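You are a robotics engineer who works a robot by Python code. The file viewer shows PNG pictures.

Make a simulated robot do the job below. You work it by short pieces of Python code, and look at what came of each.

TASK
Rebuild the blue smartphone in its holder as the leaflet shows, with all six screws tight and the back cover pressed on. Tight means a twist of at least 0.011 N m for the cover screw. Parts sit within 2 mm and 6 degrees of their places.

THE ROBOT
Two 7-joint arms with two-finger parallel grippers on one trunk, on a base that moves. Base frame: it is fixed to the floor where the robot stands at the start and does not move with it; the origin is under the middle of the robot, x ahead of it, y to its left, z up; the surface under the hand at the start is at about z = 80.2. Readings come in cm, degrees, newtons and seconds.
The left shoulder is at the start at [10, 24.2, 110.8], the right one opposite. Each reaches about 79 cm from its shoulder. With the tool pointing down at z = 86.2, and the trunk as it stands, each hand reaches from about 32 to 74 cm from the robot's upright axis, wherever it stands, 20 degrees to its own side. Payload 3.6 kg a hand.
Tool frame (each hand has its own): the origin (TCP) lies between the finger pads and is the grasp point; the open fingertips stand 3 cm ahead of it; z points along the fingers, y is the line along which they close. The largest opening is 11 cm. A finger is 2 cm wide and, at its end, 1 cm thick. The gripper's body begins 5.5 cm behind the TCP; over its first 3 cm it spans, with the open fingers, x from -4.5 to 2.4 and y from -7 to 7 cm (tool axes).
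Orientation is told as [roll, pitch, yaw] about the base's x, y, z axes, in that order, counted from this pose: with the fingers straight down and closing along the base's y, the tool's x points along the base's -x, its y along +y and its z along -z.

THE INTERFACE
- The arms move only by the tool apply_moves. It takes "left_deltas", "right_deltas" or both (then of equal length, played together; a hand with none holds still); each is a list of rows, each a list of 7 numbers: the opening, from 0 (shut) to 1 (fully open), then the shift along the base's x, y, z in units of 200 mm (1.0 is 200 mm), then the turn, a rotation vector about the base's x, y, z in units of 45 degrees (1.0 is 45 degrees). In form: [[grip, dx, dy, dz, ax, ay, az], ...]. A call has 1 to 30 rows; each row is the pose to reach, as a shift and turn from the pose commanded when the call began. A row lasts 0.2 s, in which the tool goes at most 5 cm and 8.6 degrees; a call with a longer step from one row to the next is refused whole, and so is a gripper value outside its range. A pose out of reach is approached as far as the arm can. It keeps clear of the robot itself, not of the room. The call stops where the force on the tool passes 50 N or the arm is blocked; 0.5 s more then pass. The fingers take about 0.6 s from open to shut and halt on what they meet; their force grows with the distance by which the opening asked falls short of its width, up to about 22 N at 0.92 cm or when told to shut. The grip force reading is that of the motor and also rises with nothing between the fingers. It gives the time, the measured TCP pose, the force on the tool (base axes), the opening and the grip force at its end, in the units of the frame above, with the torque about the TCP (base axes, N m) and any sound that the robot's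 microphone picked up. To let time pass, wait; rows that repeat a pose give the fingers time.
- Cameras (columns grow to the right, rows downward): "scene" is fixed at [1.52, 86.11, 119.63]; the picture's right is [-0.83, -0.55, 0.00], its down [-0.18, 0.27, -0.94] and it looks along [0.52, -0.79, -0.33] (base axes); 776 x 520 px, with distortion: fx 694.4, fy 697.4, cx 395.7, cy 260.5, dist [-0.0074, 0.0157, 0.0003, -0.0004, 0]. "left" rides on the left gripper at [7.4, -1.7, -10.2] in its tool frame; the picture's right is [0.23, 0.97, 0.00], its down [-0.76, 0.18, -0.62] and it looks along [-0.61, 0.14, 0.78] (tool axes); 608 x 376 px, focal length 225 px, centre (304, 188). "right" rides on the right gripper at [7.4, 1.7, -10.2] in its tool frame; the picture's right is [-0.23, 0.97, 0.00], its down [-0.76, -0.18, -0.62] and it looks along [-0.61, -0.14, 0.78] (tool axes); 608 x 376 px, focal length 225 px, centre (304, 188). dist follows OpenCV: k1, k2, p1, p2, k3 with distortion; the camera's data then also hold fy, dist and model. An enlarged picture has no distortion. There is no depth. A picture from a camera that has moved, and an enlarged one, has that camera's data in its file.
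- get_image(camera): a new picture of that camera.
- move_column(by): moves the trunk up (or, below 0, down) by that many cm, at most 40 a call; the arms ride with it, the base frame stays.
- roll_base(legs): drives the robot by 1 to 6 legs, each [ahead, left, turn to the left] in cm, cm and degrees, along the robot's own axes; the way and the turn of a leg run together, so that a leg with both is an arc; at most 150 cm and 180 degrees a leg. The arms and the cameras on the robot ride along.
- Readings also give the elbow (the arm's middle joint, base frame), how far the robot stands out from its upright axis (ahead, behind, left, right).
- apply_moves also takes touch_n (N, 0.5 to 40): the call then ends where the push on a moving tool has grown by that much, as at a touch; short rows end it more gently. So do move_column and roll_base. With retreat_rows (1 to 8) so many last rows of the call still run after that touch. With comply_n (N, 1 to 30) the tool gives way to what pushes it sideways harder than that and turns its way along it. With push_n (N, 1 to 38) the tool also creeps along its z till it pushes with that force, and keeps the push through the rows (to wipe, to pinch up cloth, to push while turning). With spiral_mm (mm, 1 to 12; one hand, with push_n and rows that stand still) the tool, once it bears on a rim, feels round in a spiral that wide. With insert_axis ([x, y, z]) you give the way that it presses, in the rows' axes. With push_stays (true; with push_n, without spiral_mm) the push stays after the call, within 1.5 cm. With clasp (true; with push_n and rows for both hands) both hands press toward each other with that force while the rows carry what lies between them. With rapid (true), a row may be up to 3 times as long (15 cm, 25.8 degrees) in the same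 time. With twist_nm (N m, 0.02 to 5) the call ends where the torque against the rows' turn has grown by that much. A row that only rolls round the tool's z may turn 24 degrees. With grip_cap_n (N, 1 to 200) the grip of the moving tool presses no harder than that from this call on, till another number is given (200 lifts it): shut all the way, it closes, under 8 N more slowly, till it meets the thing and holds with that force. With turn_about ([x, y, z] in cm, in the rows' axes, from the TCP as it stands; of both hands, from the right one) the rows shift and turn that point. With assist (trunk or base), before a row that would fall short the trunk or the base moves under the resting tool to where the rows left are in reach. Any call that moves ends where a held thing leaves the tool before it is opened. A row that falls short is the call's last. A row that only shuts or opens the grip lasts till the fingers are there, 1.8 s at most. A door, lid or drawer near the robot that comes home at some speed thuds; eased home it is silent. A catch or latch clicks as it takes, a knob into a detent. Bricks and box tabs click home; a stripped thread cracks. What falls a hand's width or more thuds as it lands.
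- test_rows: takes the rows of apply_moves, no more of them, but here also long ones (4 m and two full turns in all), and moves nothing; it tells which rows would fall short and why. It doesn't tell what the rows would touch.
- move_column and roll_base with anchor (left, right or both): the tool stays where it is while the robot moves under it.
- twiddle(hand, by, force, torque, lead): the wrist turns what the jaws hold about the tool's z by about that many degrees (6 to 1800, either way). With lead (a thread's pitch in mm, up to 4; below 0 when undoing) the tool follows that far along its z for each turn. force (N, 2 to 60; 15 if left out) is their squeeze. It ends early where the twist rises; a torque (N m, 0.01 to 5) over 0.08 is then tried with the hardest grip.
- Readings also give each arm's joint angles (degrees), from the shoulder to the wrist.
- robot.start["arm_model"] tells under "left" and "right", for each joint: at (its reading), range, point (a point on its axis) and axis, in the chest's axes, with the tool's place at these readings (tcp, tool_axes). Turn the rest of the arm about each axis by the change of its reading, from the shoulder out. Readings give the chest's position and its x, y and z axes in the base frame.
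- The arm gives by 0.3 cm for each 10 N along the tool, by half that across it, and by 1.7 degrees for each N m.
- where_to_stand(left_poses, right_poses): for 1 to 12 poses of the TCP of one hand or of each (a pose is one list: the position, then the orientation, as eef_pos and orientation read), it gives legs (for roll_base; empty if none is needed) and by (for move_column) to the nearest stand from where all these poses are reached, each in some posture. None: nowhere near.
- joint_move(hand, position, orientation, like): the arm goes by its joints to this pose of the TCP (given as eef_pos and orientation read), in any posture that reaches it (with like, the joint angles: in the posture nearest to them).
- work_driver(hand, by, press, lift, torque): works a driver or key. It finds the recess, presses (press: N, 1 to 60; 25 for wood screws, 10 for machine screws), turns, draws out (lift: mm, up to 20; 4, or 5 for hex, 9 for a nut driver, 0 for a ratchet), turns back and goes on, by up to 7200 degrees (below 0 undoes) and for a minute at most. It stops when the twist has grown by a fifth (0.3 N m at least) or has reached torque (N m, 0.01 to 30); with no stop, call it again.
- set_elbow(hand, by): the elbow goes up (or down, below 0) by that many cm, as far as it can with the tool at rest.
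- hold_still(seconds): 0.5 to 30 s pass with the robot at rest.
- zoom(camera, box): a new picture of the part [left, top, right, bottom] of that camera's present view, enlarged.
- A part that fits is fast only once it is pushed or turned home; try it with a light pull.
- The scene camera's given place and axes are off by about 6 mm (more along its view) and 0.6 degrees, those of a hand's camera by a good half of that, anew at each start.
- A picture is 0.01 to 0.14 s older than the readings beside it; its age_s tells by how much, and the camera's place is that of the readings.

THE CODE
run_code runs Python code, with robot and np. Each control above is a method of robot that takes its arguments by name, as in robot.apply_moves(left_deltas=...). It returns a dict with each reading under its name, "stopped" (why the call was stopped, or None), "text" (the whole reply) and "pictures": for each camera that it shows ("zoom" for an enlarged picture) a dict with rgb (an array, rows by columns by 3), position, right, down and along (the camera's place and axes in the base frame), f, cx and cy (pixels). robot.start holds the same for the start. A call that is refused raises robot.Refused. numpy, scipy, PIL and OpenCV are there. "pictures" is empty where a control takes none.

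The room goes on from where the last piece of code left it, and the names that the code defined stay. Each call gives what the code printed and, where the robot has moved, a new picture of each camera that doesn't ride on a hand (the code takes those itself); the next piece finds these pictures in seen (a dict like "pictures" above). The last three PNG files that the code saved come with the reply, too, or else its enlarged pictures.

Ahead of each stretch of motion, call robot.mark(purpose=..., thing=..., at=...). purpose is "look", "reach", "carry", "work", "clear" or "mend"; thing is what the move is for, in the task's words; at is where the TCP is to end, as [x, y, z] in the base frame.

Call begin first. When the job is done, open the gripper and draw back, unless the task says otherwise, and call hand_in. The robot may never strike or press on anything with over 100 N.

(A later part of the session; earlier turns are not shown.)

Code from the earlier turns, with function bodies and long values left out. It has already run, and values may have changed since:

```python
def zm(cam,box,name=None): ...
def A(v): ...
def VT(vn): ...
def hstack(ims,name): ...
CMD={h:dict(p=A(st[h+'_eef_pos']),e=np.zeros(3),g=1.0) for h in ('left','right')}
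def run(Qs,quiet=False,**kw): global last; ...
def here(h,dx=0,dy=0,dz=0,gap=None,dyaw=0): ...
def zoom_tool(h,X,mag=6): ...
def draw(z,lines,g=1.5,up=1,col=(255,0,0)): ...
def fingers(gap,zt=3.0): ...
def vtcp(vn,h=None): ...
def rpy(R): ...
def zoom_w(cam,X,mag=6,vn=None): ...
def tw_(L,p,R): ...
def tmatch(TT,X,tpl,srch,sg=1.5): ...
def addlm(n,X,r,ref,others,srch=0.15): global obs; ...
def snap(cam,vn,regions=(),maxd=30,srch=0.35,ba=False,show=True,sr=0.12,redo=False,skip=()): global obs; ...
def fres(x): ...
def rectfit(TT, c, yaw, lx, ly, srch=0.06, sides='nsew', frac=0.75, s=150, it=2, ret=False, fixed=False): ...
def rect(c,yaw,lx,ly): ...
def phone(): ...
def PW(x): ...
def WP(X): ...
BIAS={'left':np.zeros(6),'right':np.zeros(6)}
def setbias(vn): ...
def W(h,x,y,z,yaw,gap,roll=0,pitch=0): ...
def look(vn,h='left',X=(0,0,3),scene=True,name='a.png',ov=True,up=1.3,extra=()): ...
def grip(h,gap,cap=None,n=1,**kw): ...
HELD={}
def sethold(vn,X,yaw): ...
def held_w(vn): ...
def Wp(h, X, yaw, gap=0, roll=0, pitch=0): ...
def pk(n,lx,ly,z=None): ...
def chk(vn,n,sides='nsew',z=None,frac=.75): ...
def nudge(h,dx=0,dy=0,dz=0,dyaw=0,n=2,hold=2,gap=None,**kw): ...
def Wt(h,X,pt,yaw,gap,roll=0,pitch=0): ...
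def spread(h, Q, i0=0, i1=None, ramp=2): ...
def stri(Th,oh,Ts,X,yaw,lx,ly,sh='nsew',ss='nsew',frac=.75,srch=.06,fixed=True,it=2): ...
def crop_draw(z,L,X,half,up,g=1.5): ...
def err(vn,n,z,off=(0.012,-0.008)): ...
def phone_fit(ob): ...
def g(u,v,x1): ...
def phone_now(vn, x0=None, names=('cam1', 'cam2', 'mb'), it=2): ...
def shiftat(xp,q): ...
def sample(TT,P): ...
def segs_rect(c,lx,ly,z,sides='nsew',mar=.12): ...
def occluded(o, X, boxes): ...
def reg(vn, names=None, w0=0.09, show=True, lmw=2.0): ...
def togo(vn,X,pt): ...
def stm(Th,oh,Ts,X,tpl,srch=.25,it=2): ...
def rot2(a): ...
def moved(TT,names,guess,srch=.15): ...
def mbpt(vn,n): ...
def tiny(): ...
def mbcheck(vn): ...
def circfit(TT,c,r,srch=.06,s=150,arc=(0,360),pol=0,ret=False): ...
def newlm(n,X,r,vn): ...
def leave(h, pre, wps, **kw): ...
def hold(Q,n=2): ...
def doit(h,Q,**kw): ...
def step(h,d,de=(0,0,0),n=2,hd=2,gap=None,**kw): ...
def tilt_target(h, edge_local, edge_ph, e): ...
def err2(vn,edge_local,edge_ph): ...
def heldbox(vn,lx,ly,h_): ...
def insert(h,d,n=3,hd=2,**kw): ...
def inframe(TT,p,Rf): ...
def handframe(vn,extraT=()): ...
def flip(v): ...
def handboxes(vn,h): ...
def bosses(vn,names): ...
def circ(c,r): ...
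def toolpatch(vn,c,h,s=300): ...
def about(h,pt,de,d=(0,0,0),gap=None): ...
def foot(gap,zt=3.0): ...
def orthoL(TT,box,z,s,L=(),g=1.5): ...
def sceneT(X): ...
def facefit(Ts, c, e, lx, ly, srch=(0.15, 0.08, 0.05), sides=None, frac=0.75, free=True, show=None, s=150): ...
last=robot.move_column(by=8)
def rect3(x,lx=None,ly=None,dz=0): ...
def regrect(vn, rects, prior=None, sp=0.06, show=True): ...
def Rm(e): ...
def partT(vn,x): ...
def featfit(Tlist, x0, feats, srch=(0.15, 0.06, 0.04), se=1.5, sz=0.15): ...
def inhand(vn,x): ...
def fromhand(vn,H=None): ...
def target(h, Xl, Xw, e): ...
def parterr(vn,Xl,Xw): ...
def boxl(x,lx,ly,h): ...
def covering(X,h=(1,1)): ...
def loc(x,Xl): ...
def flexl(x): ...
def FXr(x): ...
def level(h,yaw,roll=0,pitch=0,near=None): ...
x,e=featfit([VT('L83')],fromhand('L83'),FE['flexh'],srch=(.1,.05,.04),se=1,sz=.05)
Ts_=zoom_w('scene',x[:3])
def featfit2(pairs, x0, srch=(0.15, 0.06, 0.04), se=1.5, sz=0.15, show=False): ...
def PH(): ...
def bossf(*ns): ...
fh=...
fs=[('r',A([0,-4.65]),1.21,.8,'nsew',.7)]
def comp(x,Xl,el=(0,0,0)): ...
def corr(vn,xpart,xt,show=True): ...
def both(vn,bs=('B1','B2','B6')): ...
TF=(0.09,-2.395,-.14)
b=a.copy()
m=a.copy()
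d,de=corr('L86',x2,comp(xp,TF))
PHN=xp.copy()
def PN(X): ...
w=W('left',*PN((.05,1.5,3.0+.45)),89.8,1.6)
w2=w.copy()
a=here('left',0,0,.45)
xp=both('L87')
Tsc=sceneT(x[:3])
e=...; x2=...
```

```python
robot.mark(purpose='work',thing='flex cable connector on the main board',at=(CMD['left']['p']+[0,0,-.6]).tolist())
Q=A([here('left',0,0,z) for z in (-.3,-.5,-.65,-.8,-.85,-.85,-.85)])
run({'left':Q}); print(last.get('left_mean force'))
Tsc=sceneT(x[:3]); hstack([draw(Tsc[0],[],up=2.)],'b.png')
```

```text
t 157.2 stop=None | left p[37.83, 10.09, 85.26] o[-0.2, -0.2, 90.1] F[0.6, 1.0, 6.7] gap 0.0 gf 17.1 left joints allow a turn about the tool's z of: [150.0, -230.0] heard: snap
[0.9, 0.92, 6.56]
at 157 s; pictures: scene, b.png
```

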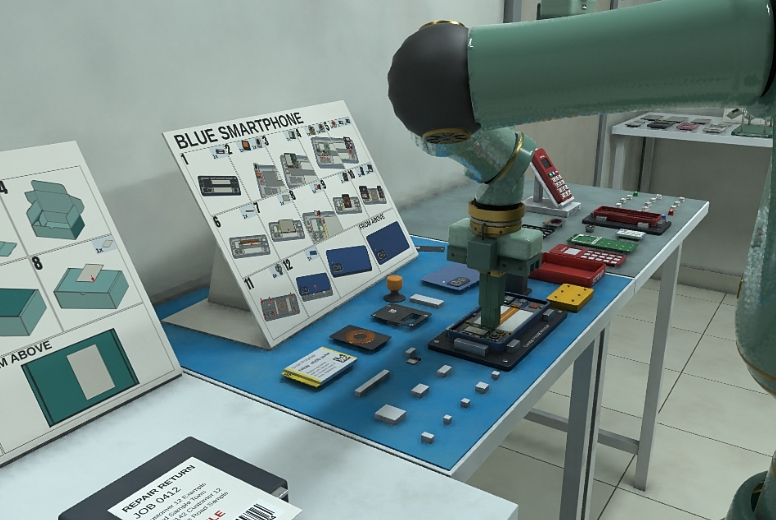

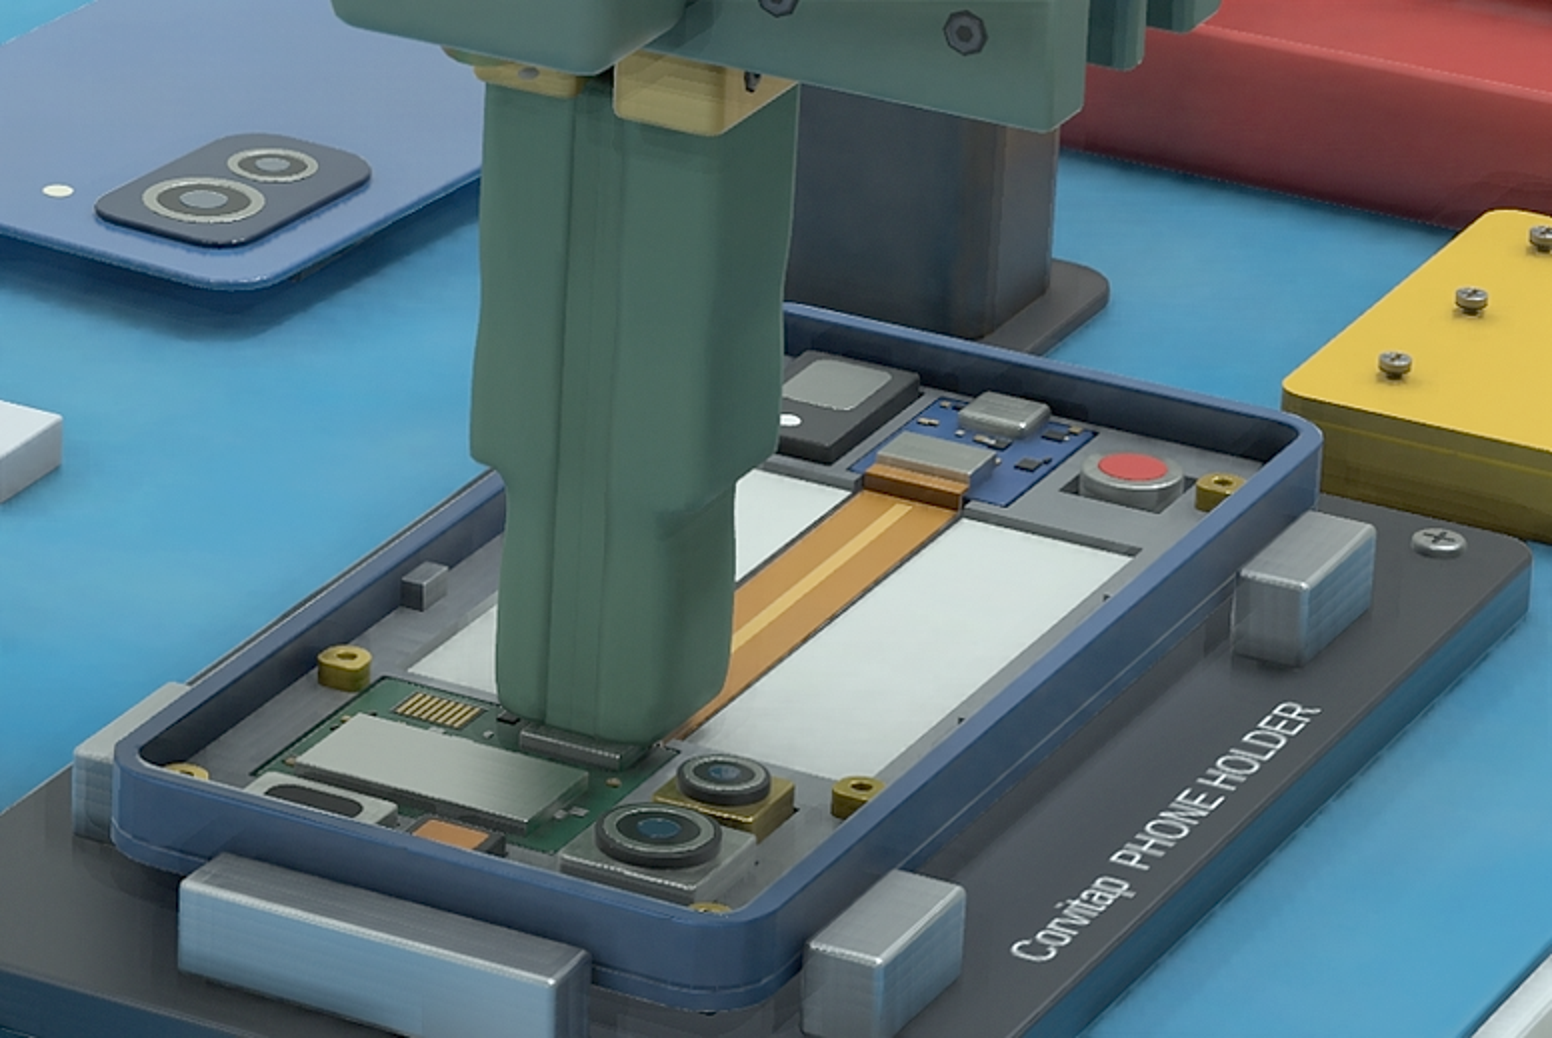

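```python
BIAS['left'][:3]=[.11,-.08,-.08]
top=W('left',*PN((-.08,-6.4,3.0+.55)),89.8,0)
robot.mark(purpose='work',thing='flex cable connector on the charging board',at=(top[:3]-[0,0,.65]).tolist())
u=here('left',0,-.8,1.3); m=top.copy(); m[1]+=.8; m[2]=u[2]
Q=leave('left',[(0,0,.3),(0,0,.75)],[u,m,top],blend=1.0)
Q=np.r_[Q,[top-[0,0,z,0,0,0,0] for z in (.3,.55,.72,.87,.95,.95,.95)]]
print(np.round(Q[:,:3],1))
doit('left',Q); print(last.get('left_mean force'))
Tsc=sceneT(x[:3]); hstack([draw(Tsc[0],[],up=2.)],'b.png')
```

```text
[[37.7 10.1 85.3]
 [37.7 10.1 85.7]
 [37.7  9.4 86.1]
 [37.7  7.7 86.3]
 [37.6  5.7 86.3]
 [37.6  3.9 86.3]
 [37.5  2.7 86.1]
 [37.5  2.2 85.9]
 [37.5  2.2 85.6]
 [37.5  2.2 85.3]
 [37.5  2.2 85.2]
 [37.5  2.2 85. ]
 [37.5  2.2 84.9]
 [37.5  2.2 84.9]
 [37.5  2.2 84.9]]
t 160.3 stop=None | left p[37.48, 2.02, 85.35] o[0.0, 0.0, 90.0] F[-0.1, -0.1, 8.7] gap 0.0 gf 17.4 left joints allow a turn about the tool's z of: [150.0, -220.0]
[-0.29, 0.87, 7.84]
at 160 s; pictures: scene, b.png
```

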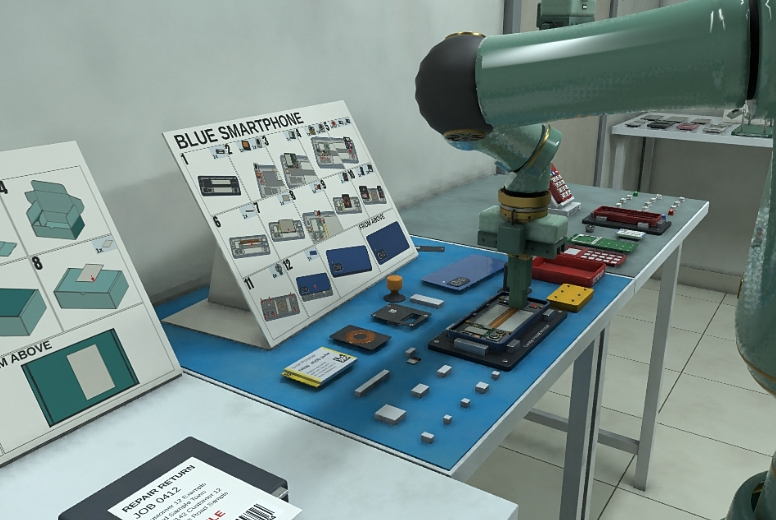

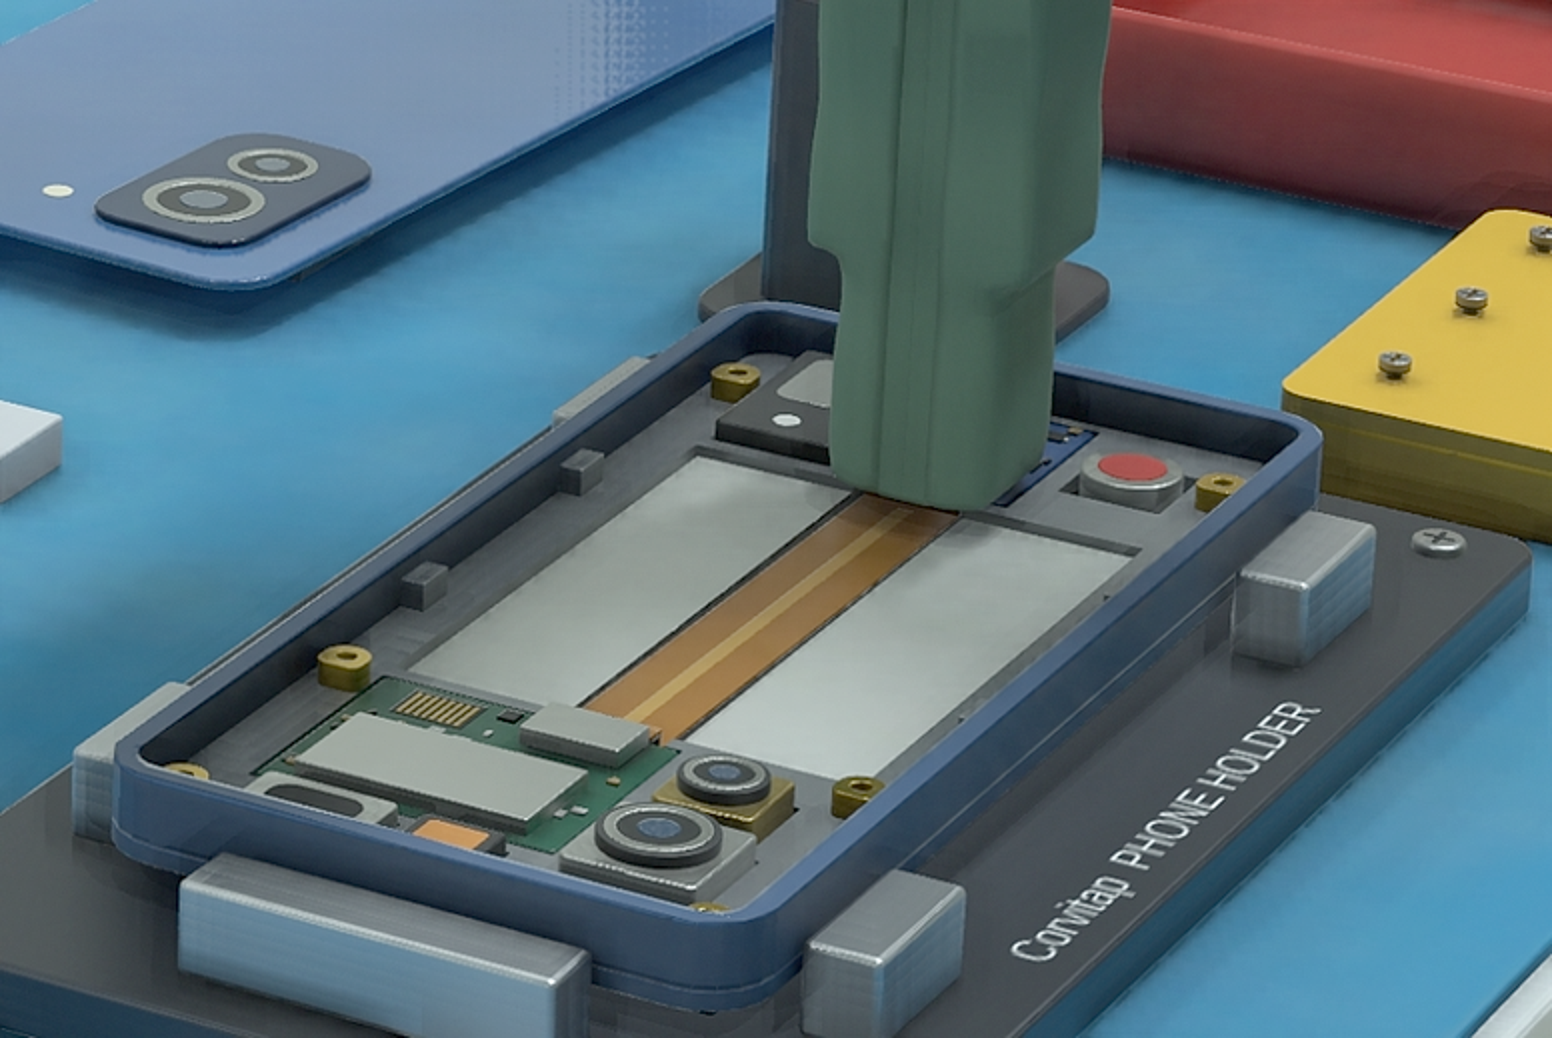

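```python
z=zm('scene',[470,150,625,300]); 
c0=A([42.0,-7.4,93.25]); p=A(last['left_eef_pos'])
hstack([draw(z,[circ(c0,.9),circ(p+[1.7,-7.4,10.2],.3)],up=1.7)],'a.png')
print(robot.start['text'][:3000])
```

```text
time_s: 0.0
left_eef_pos: [34.49, 22.57, 113.41]
left_orientation: [-0.1, 0.2, 0.1]
left_force: [-0.1, -0.6, -0.6]
left_ft_torque: [0.0, 0.0, 0.01]
left_finger_gap: 11.0
left_grip_force: 0.0
left_joint angles: [131.3, 55.1, -74.6, 125.4, -107.5, 141.8, -155.7]
left_elbow: [27.25, 48.06, 121.11]
right_eef_pos: [47.03, -8.26, 106.74]
right_orientation: [0.1, 0.0, 0.0]
right_force: [-0.6, -0.2, -0.4]
right_ft_torque: [-0.01, -0.01, 0.0]
right_finger_gap: 11.0
right_grip_force: 0.1
right_joint angles: [133.4, 25.1, -100.5, 100.1, -96.6, 107.3, -142.2]
right_elbow: [35.38, -34.83, 125.31]
trunk travel left (down, up): [-22.5, 53.8]
robot x, y, heading: [0.09, 0.2, 0.1]
stands out: [52.9, 27.0, 54.9, 41.2]
chest position: [8.12, 0.02, 111.19]
chest axes: [[0.9747, 0.0, -0.2234], [0.0, 1.0, -0.0001], [0.2234, 0.0001, 0.9747]]
at 160 s; pictures: a.png
```

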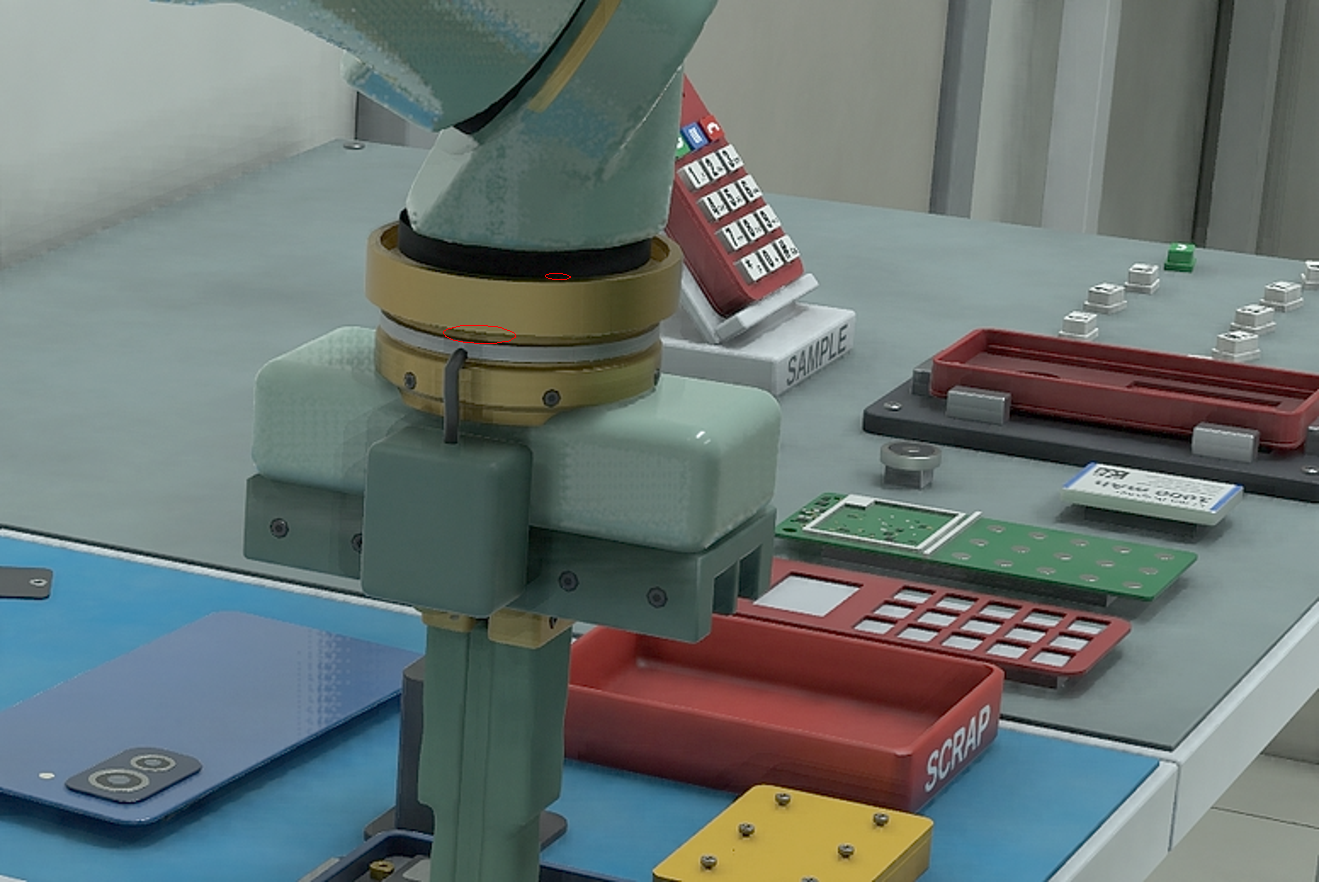

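```python
top=W('left',*PN((0.02,-7.7,3.0+.6)),89.8,2.9)
robot.mark(purpose='work',thing='speaker and vibration motor',at=(top[:3]-[0,0,.65]).tolist())
m=top.copy(); m[1]+=.5; m[2]+=.1
Q=A([here('left',0,0,.35),here('left',0,0,.85),m,top,top]+[top-[0,0,z,0,0,0,0] for z in (.3,.6,.8,1.0,1.15,1.2,1.2,1.2)])
doit('left',Q); print(last.get('left_mean force'),last['left_ft_torque'])
Tsc=sceneT(x[:3]); hstack([draw(Tsc[0],[],up=2.)],'b.png')
```

```text
t 163.0 stop=None | left p[37.57, 0.84, 85.33] o[-0.2, 0.0, 90.1] F[-1.9, 1.5, 15.9] gap 2.9 gf 0.1 left joints allow a turn about the tool's z of: [150.0, -220.0]
[-0.9, 1.69, 14.73] [0.1, -0.08, 0.05]
at 163 s; pictures: scene, b.png
```

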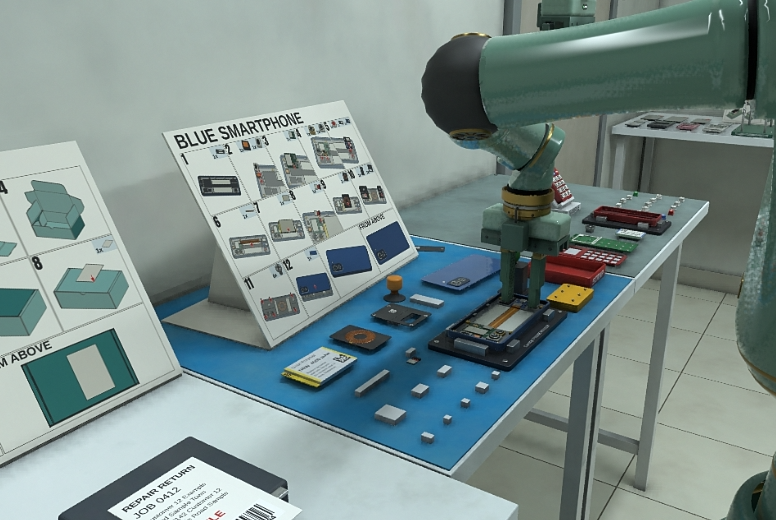

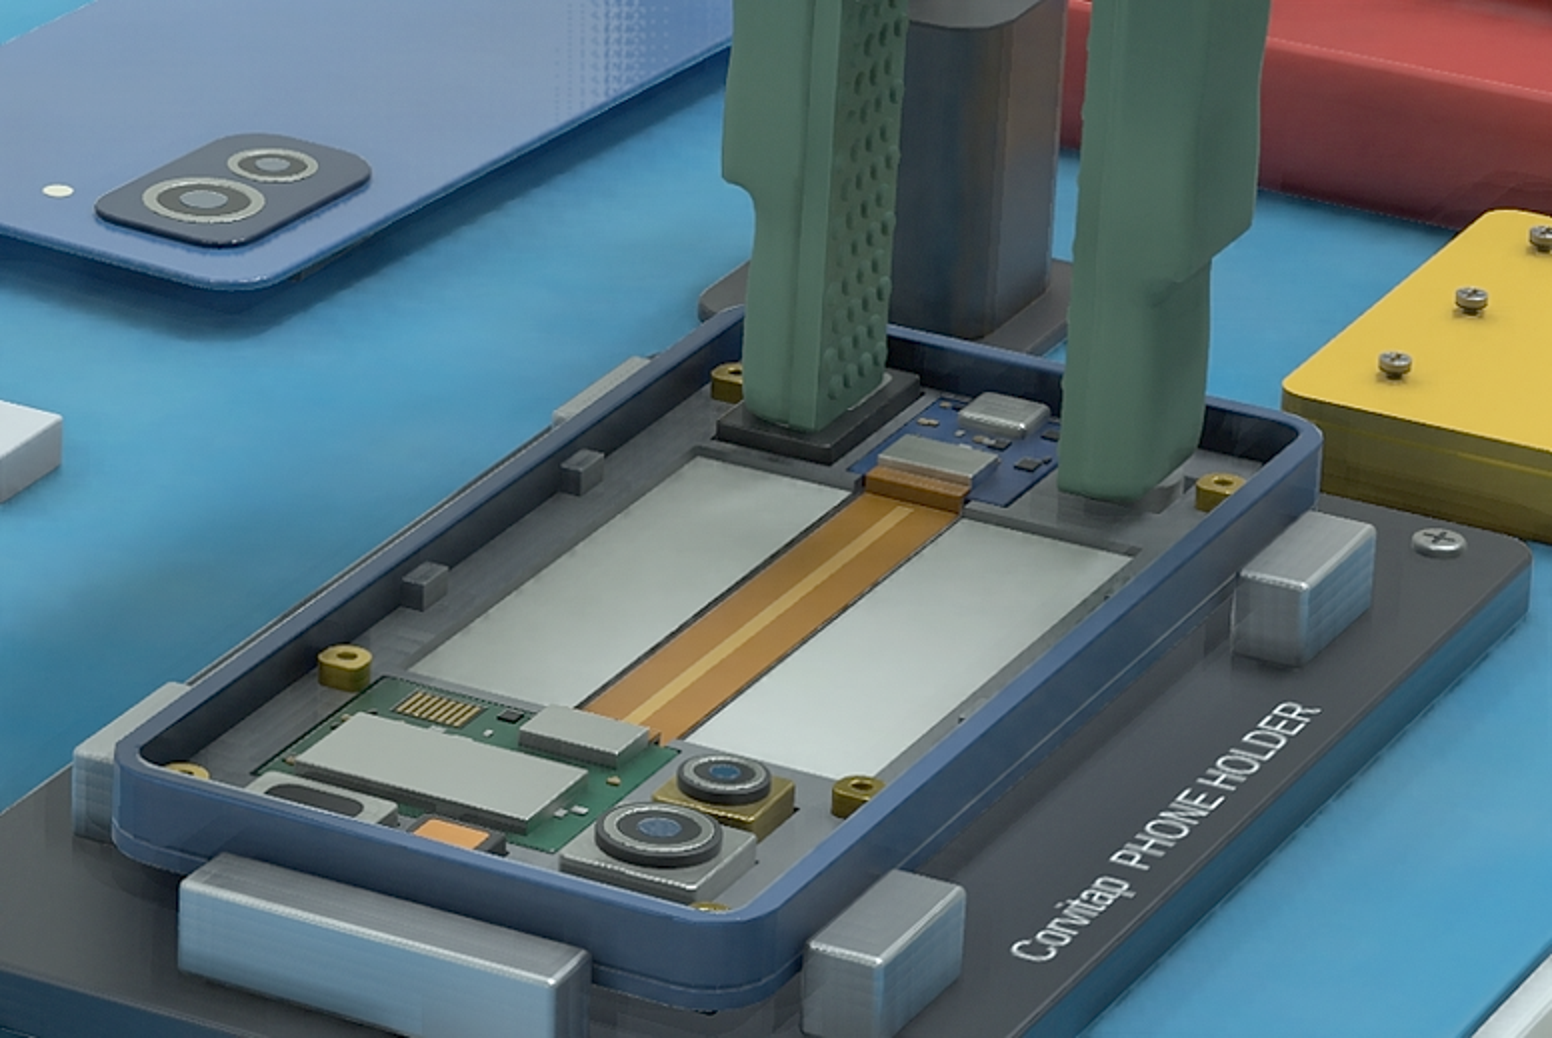

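```python
top=W('left',*PN((-1.9,3.83,3.0+.25+.6)),89.8,0)
robot.mark(purpose='work',thing='the two cameras',at=(top[:3]-[0,0,.6]).tolist())
u=here('left',-.2,1,1.85,gap=2.4); m=top.copy(); m[1]-=1; m[2]=u[2]
Q=leave('left',[(0,0,.55),(0,0,1.1)],[u,m,top],blend=1.0)
Q=np.r_[Q,[top-[0,0,z,0,0,0,0] for z in (.3,.55,.75,.95,1.1,1.1,1.1)]]
print(np.round(Q[:,[0,1,2,6]],1))
doit('left',Q); print(last.get('left_mean force'),last['left_ft_torque'])
Tsc=sceneT(x[:3]); hstack([draw(Tsc[0],[],up=2.)],'b.png')
```

```text
[[37.6  0.9 85.3  2.9]
 [37.6  0.9 85.8  2.9]
 [37.5  1.7 86.4  2.5]
 [37.1  3.6 86.6  2. ]
 [36.7  6.  86.6  1.4]
 [36.3  8.4 86.6  0.8]
 [35.9 10.4 86.6  0.3]
 [35.7 11.8 86.4  0. ]
 [35.7 12.4 86.2  0. ]
 [35.7 12.4 85.9  0. ]
 [35.7 12.4 85.6  0. ]
 [35.7 12.4 85.4  0. ]
 [35.7 12.4 85.2  0. ]
 [35.7 12.4 85.1  0. ]
 [35.7 12.4 85.1  0. ]
 [35.7 12.4 85.1  0. ]]
t 166.3 stop=None | left p[35.67, 12.36, 85.67] o[0.0, -0.2, 90.1] F[-0.3, 1.2, 14.5] gap 0.0 gf 16.2 left joints allow a turn about the tool's z of: [150.0, -230.0] heard: snap
[-0.9, 2.09, 14.62] [0.14, 0.05, -0.03]
at 166 s; pictures: scene, b.png
```

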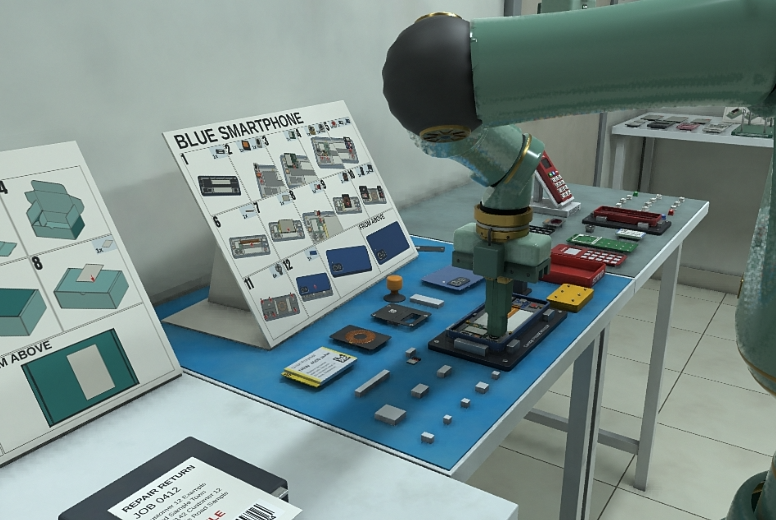

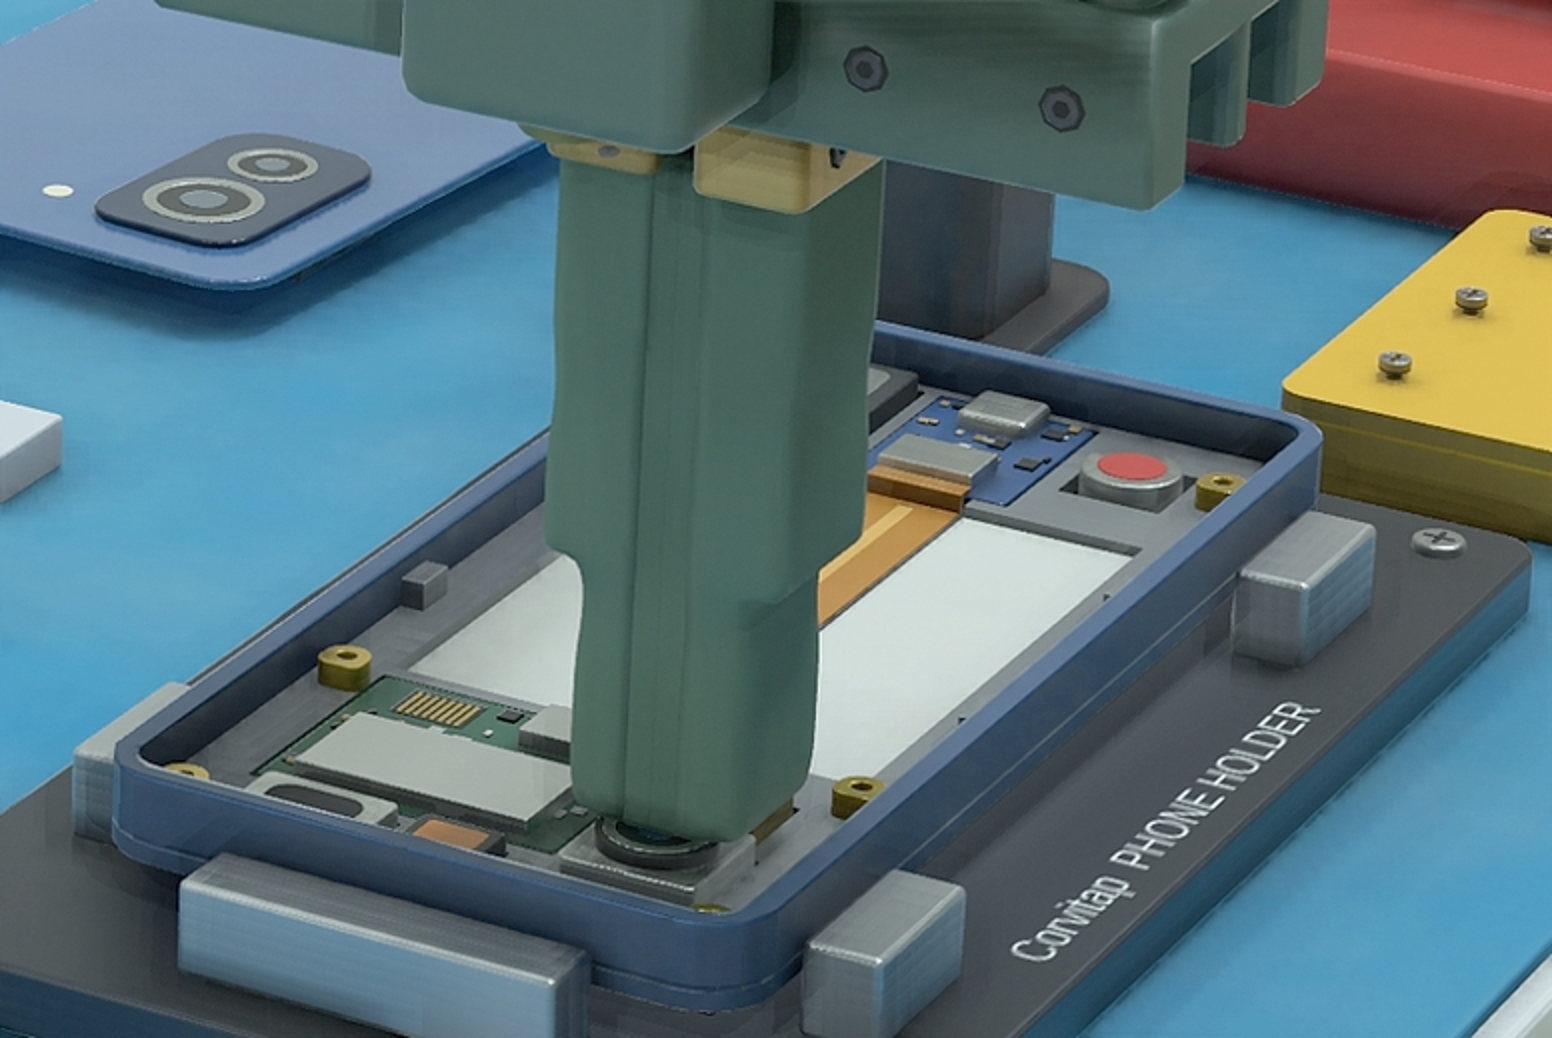

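```python
print([l for l in last['text'].split('\n') if 'heard' in l or 'snap' in l], {k:v for k,v in last.items() if 'heard' in k or 'sound' in k})
snap('left','L88',[((33.4,41.6,2,15.5),82.2)],skip=('mbA','mbB'))
look('L88',X=(1,0,3.2),ov=False)
```

```text
['heard: snap'] {'heard': 'snap'}
L88 {'P1': 0.03, 'P3': 0.0, 'P4': 0.01, 'coil': 0.02} tcp [35.627 12.422 85.623] [-1.000e-02 -2.600e-01  8.997e+01] minus cmd [-0.12  -0.     0.547]
at 166 s; pictures: a.png
```

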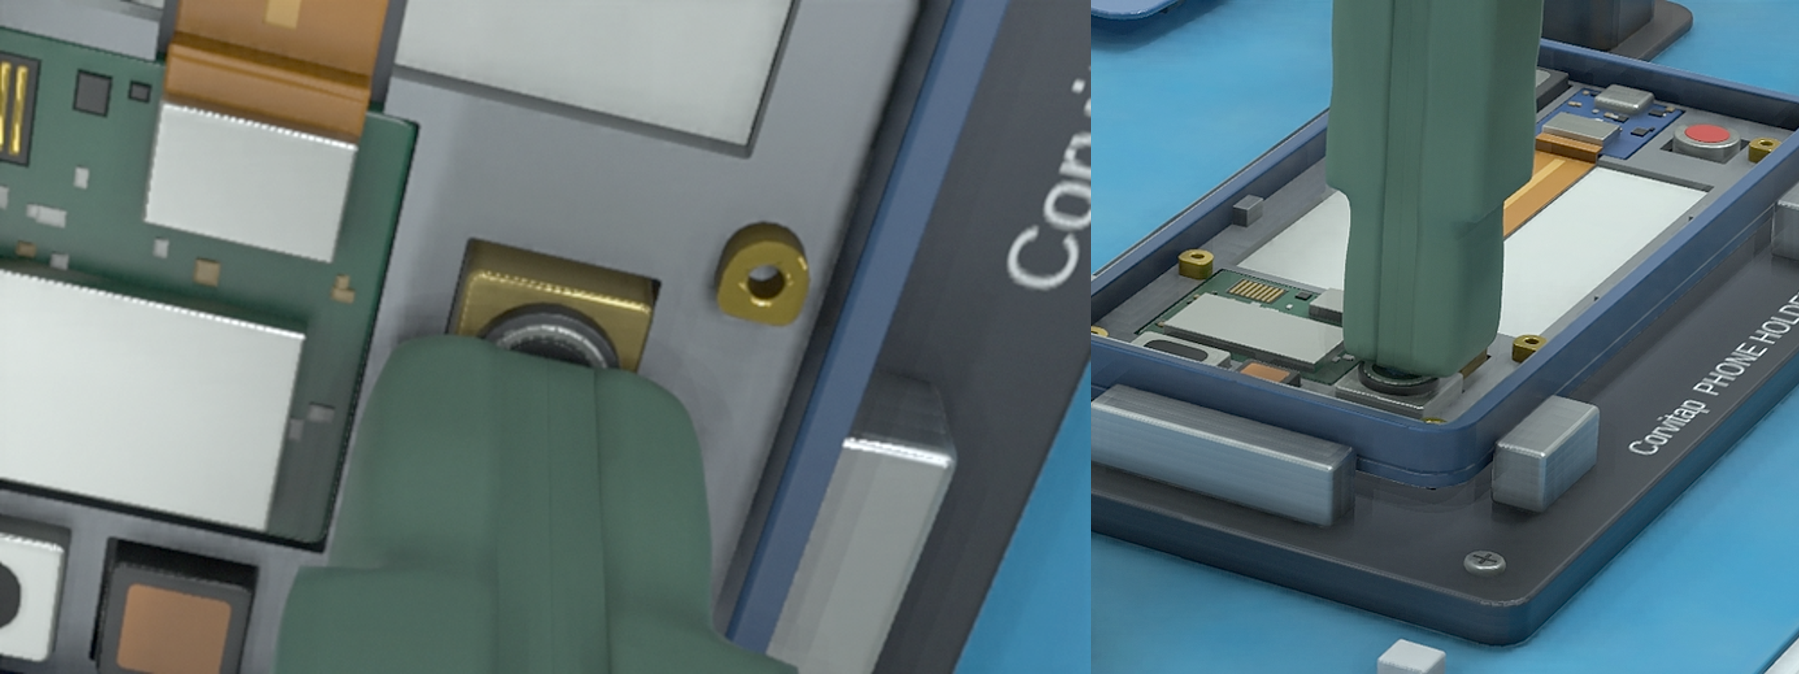

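```python
def press(h,Xph,gap,depth,thing,yaw=89.8,rel=.85,clear=.55):
    top=W(h,*PN((Xph[0],Xph[1],Xph[2]+3.0+clear)),yaw,gap)
    robot.mark(purpose='work',thing=thing,at=(top[:3]-[0,0,clear]).tolist())
    u=here(h,0,0,rel); m=top.copy(); m[2]=max(u[2],top[2]); mid=(u+m)/2; mid[2]=m[2]+.1; mid[6]=gap
    Q=[here(h,0,0,rel*.55),u,mid,m]+([top] if m[2]-top[2]>.25 else [])+[top-[0,0,z,0,0,0,0] for z in (clear*.5,clear,clear+depth*.4,clear+depth*.8,clear+depth,clear+depth,clear+depth)]
    doit(h,A(Q)); print(thing,last.get(h+'_mean force'),last[h+'_ft_torque'],'HEARD',last.get('heard'))
press('left',(-1.9,2.65,.25),0,.4,'gold camera',rel=1.0)
press('left',(0.9,4.95,-.04),0.5,.7,'sensor and earpiece',rel=.95)
Tsc=sceneT(x[:3]); hstack([draw(Tsc[0],[],up=2.)],'b.png')
```

```text
t 168.6 stop=None | left p[35.74, 11.4, 85.52] o[-0.1, -0.1, 90.1] F[1.3, 1.3, 8.8] gap 0.0 gf 15.8 left joints allow a turn about the tool's z of: [150.0, -230.0] heard: snap
gold camera [1.05, 0.7, 8.76] [0.07, -0.02, 0.01] HEARD snap
t 171.1 stop=None | left p[38.6, 13.45, 85.33] o[0.0, -0.2, 90.1] F[-1.5, 3.5, 17.6] gap 0.41 gf 0.0 left joints allow a turn about the tool's z of: [140.0, -240.0]
sensor and earpiece [-1.95, 2.58, 16.48] [0.09, 0.03, -0.01] HEARD None
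at 171 s; pictures: scene, b.png
```

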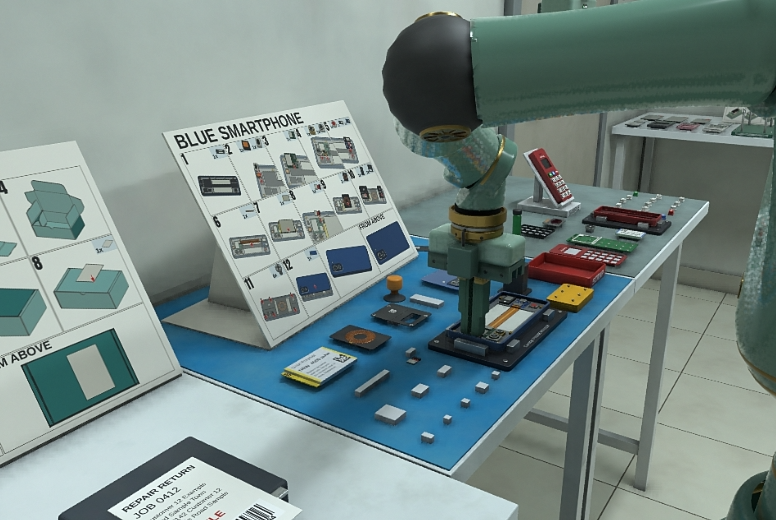

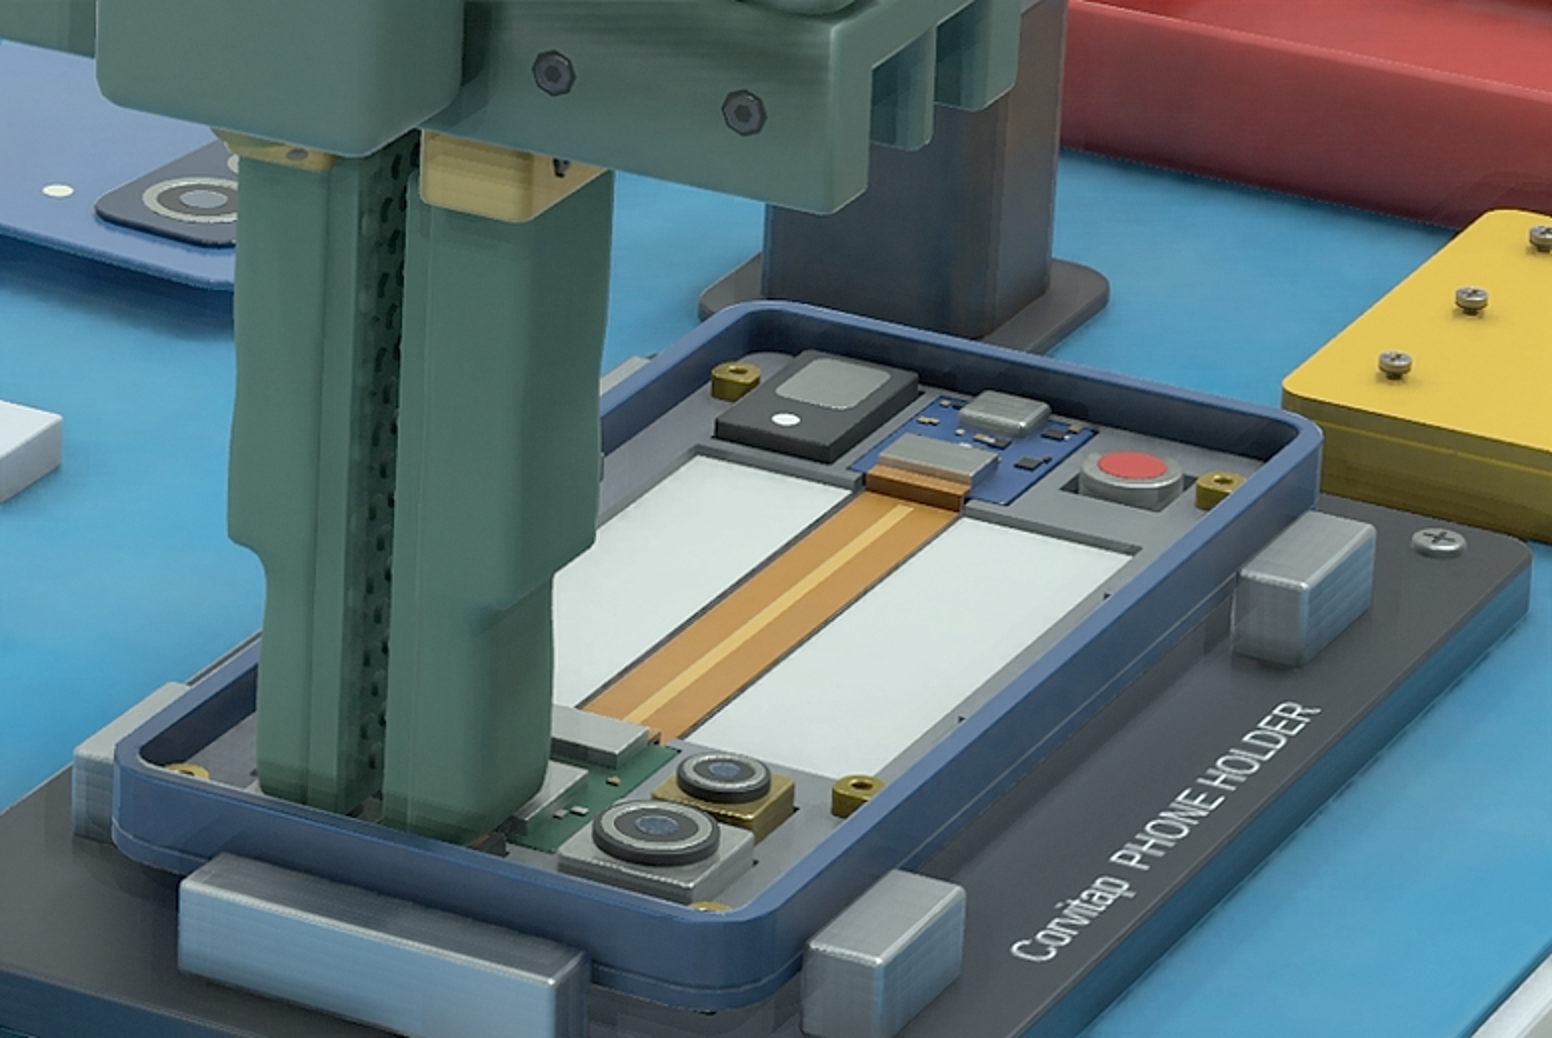

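```python
Tsc=sceneT(PN((0,-4,0)))
snap('left','L89',[((33.4,41.6,2,15.5),82.2)],skip=('mbA','mbB'))
xs_,e=featfit2([(Tsc,bossf('B3','B5','B6'))],PHN,srch=(.08,.05),se=.02,sz=.005); print(np.round(xs_-PHN,3),e)
Tp=inframe(Tsc,xs_[:3],Rm(xs_[3:]))
xq,e=featfit2([(VT('L69'),bossf('B3','B4','B5','B6'))],PHN,srch=(.09,.05),se=.05,sz=.05); T69=partT('L69',xq)
xq,e=featfit2([(VT('L88'),bossf('B2','B5'))],PHN,srch=(.09,.05),se=.05,sz=.02); T88=partT('L88',xq)
print('usb'); facefit([Tp,T69],A([-.04,-8.82,-.06]),A([0,0,0.]),.8,.72,srch=(.1,.06),frac=.5,show='a.png')
print('conn'); facefit([Tp,T88],A([.1,2.25,-.06]),A([0,0,0.]),1.2,.8,srch=(.1,.06),sides=['s','nsew'])
hstack([orthoL(T88,(-3,4,1,6.6),-.08,130),orthoL(inframe([Ts_],xs_[:3],Rm(xs_[3:])),(-3,4,1,6.6),-.08,130)],'b.png')
print(np.round(vtcp('L89')[0]-PHN[:3],3),last['left_ft_torque'],last['left_force'])
```

```text
L89 {'HS1': 0.02, 'P1': 0.01, 'P2': 0.02, 'P3': 0.01, 'P4': 0.02, 'coil': 0.03} tcp [38.463 13.549 85.362] [ 1.000e-02 -3.000e-01  8.995e+01] minus cmd [-0.088  0.016  0.776]
[-0.007 -0.086 -0.     0.003  0.004  0.092] 0.0085
usb
fit [ 4.000e-03 -8.871e+00 -6.600e-02  8.030e-01  7.900e-02  4.360e-01
  7.970e-01  7.400e-01] rms 0.45
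conn
fit [ 0.116  2.253 -0.087 -0.721  0.008  0.078  1.17   0.792] rms 0.04
[0.939 4.883 2.956] [0.09, 0.03, -0.01] [-1.5, 3.5, 17.6]
at 171 s; pictures: a.png, b.png
```

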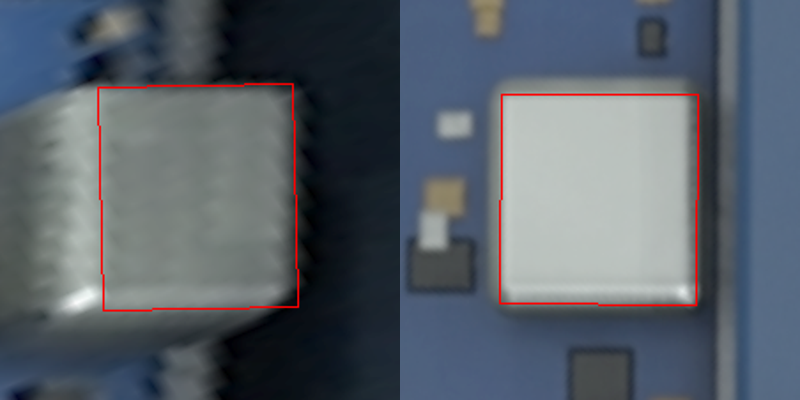

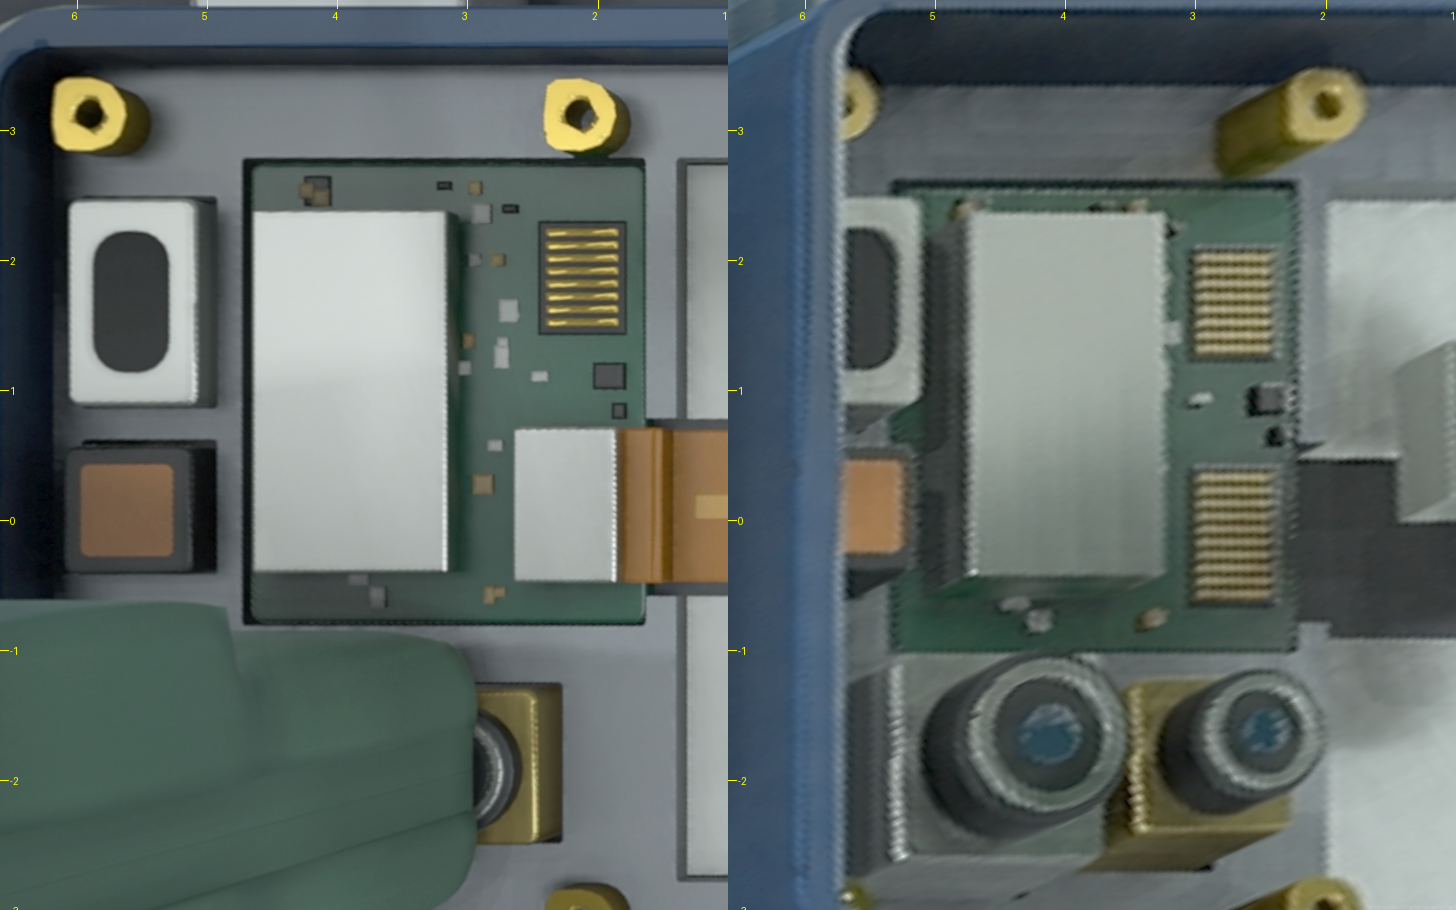

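```python
Q=A([about('left',(0,0,3),(-.8,.3,0),(0,0,.05))]+[about('left',(0,0,3),(-1.6,.3,0),(0,0,.1))]*3)
run({'left':Q}); print(last.get('left_mean force'),last['left_ft_torque'],'HEARD',last.get('heard'))
press('left',(1.0,3.85,-.115),0.5,.55,'main board',rel=1.15)
Tsc=sceneT(x[:3]); hstack([draw(Tsc[0],[],up=2.)],'b.png')
```

```text
t 172.0 stop=None | left p[38.55, 13.46, 85.34] o[-1.2, 0.2, 90.2] F[-1.5, 2.3, 13.9] gap 0.43 gf 0.3 left joints allow a turn about the tool's z of: [150.0, -230.0]
[-1.36, 2.23, 14.09] [0.11, 0.07, -0.04] HEARD None
t 174.3 stop=None | left p[38.6, 12.46, 85.27] o[-0.3, 0.2, 90.2] F[-0.9, 2.5, 15.5] gap 0.41 gf 0.0 left joints allow a turn about the tool's z of: [150.0, -230.0]
main board [-1.55, 0.96, 15.18] [0.03, 0.03, -0.03] HEARD None
at 174 s; pictures: scene, b.png
```

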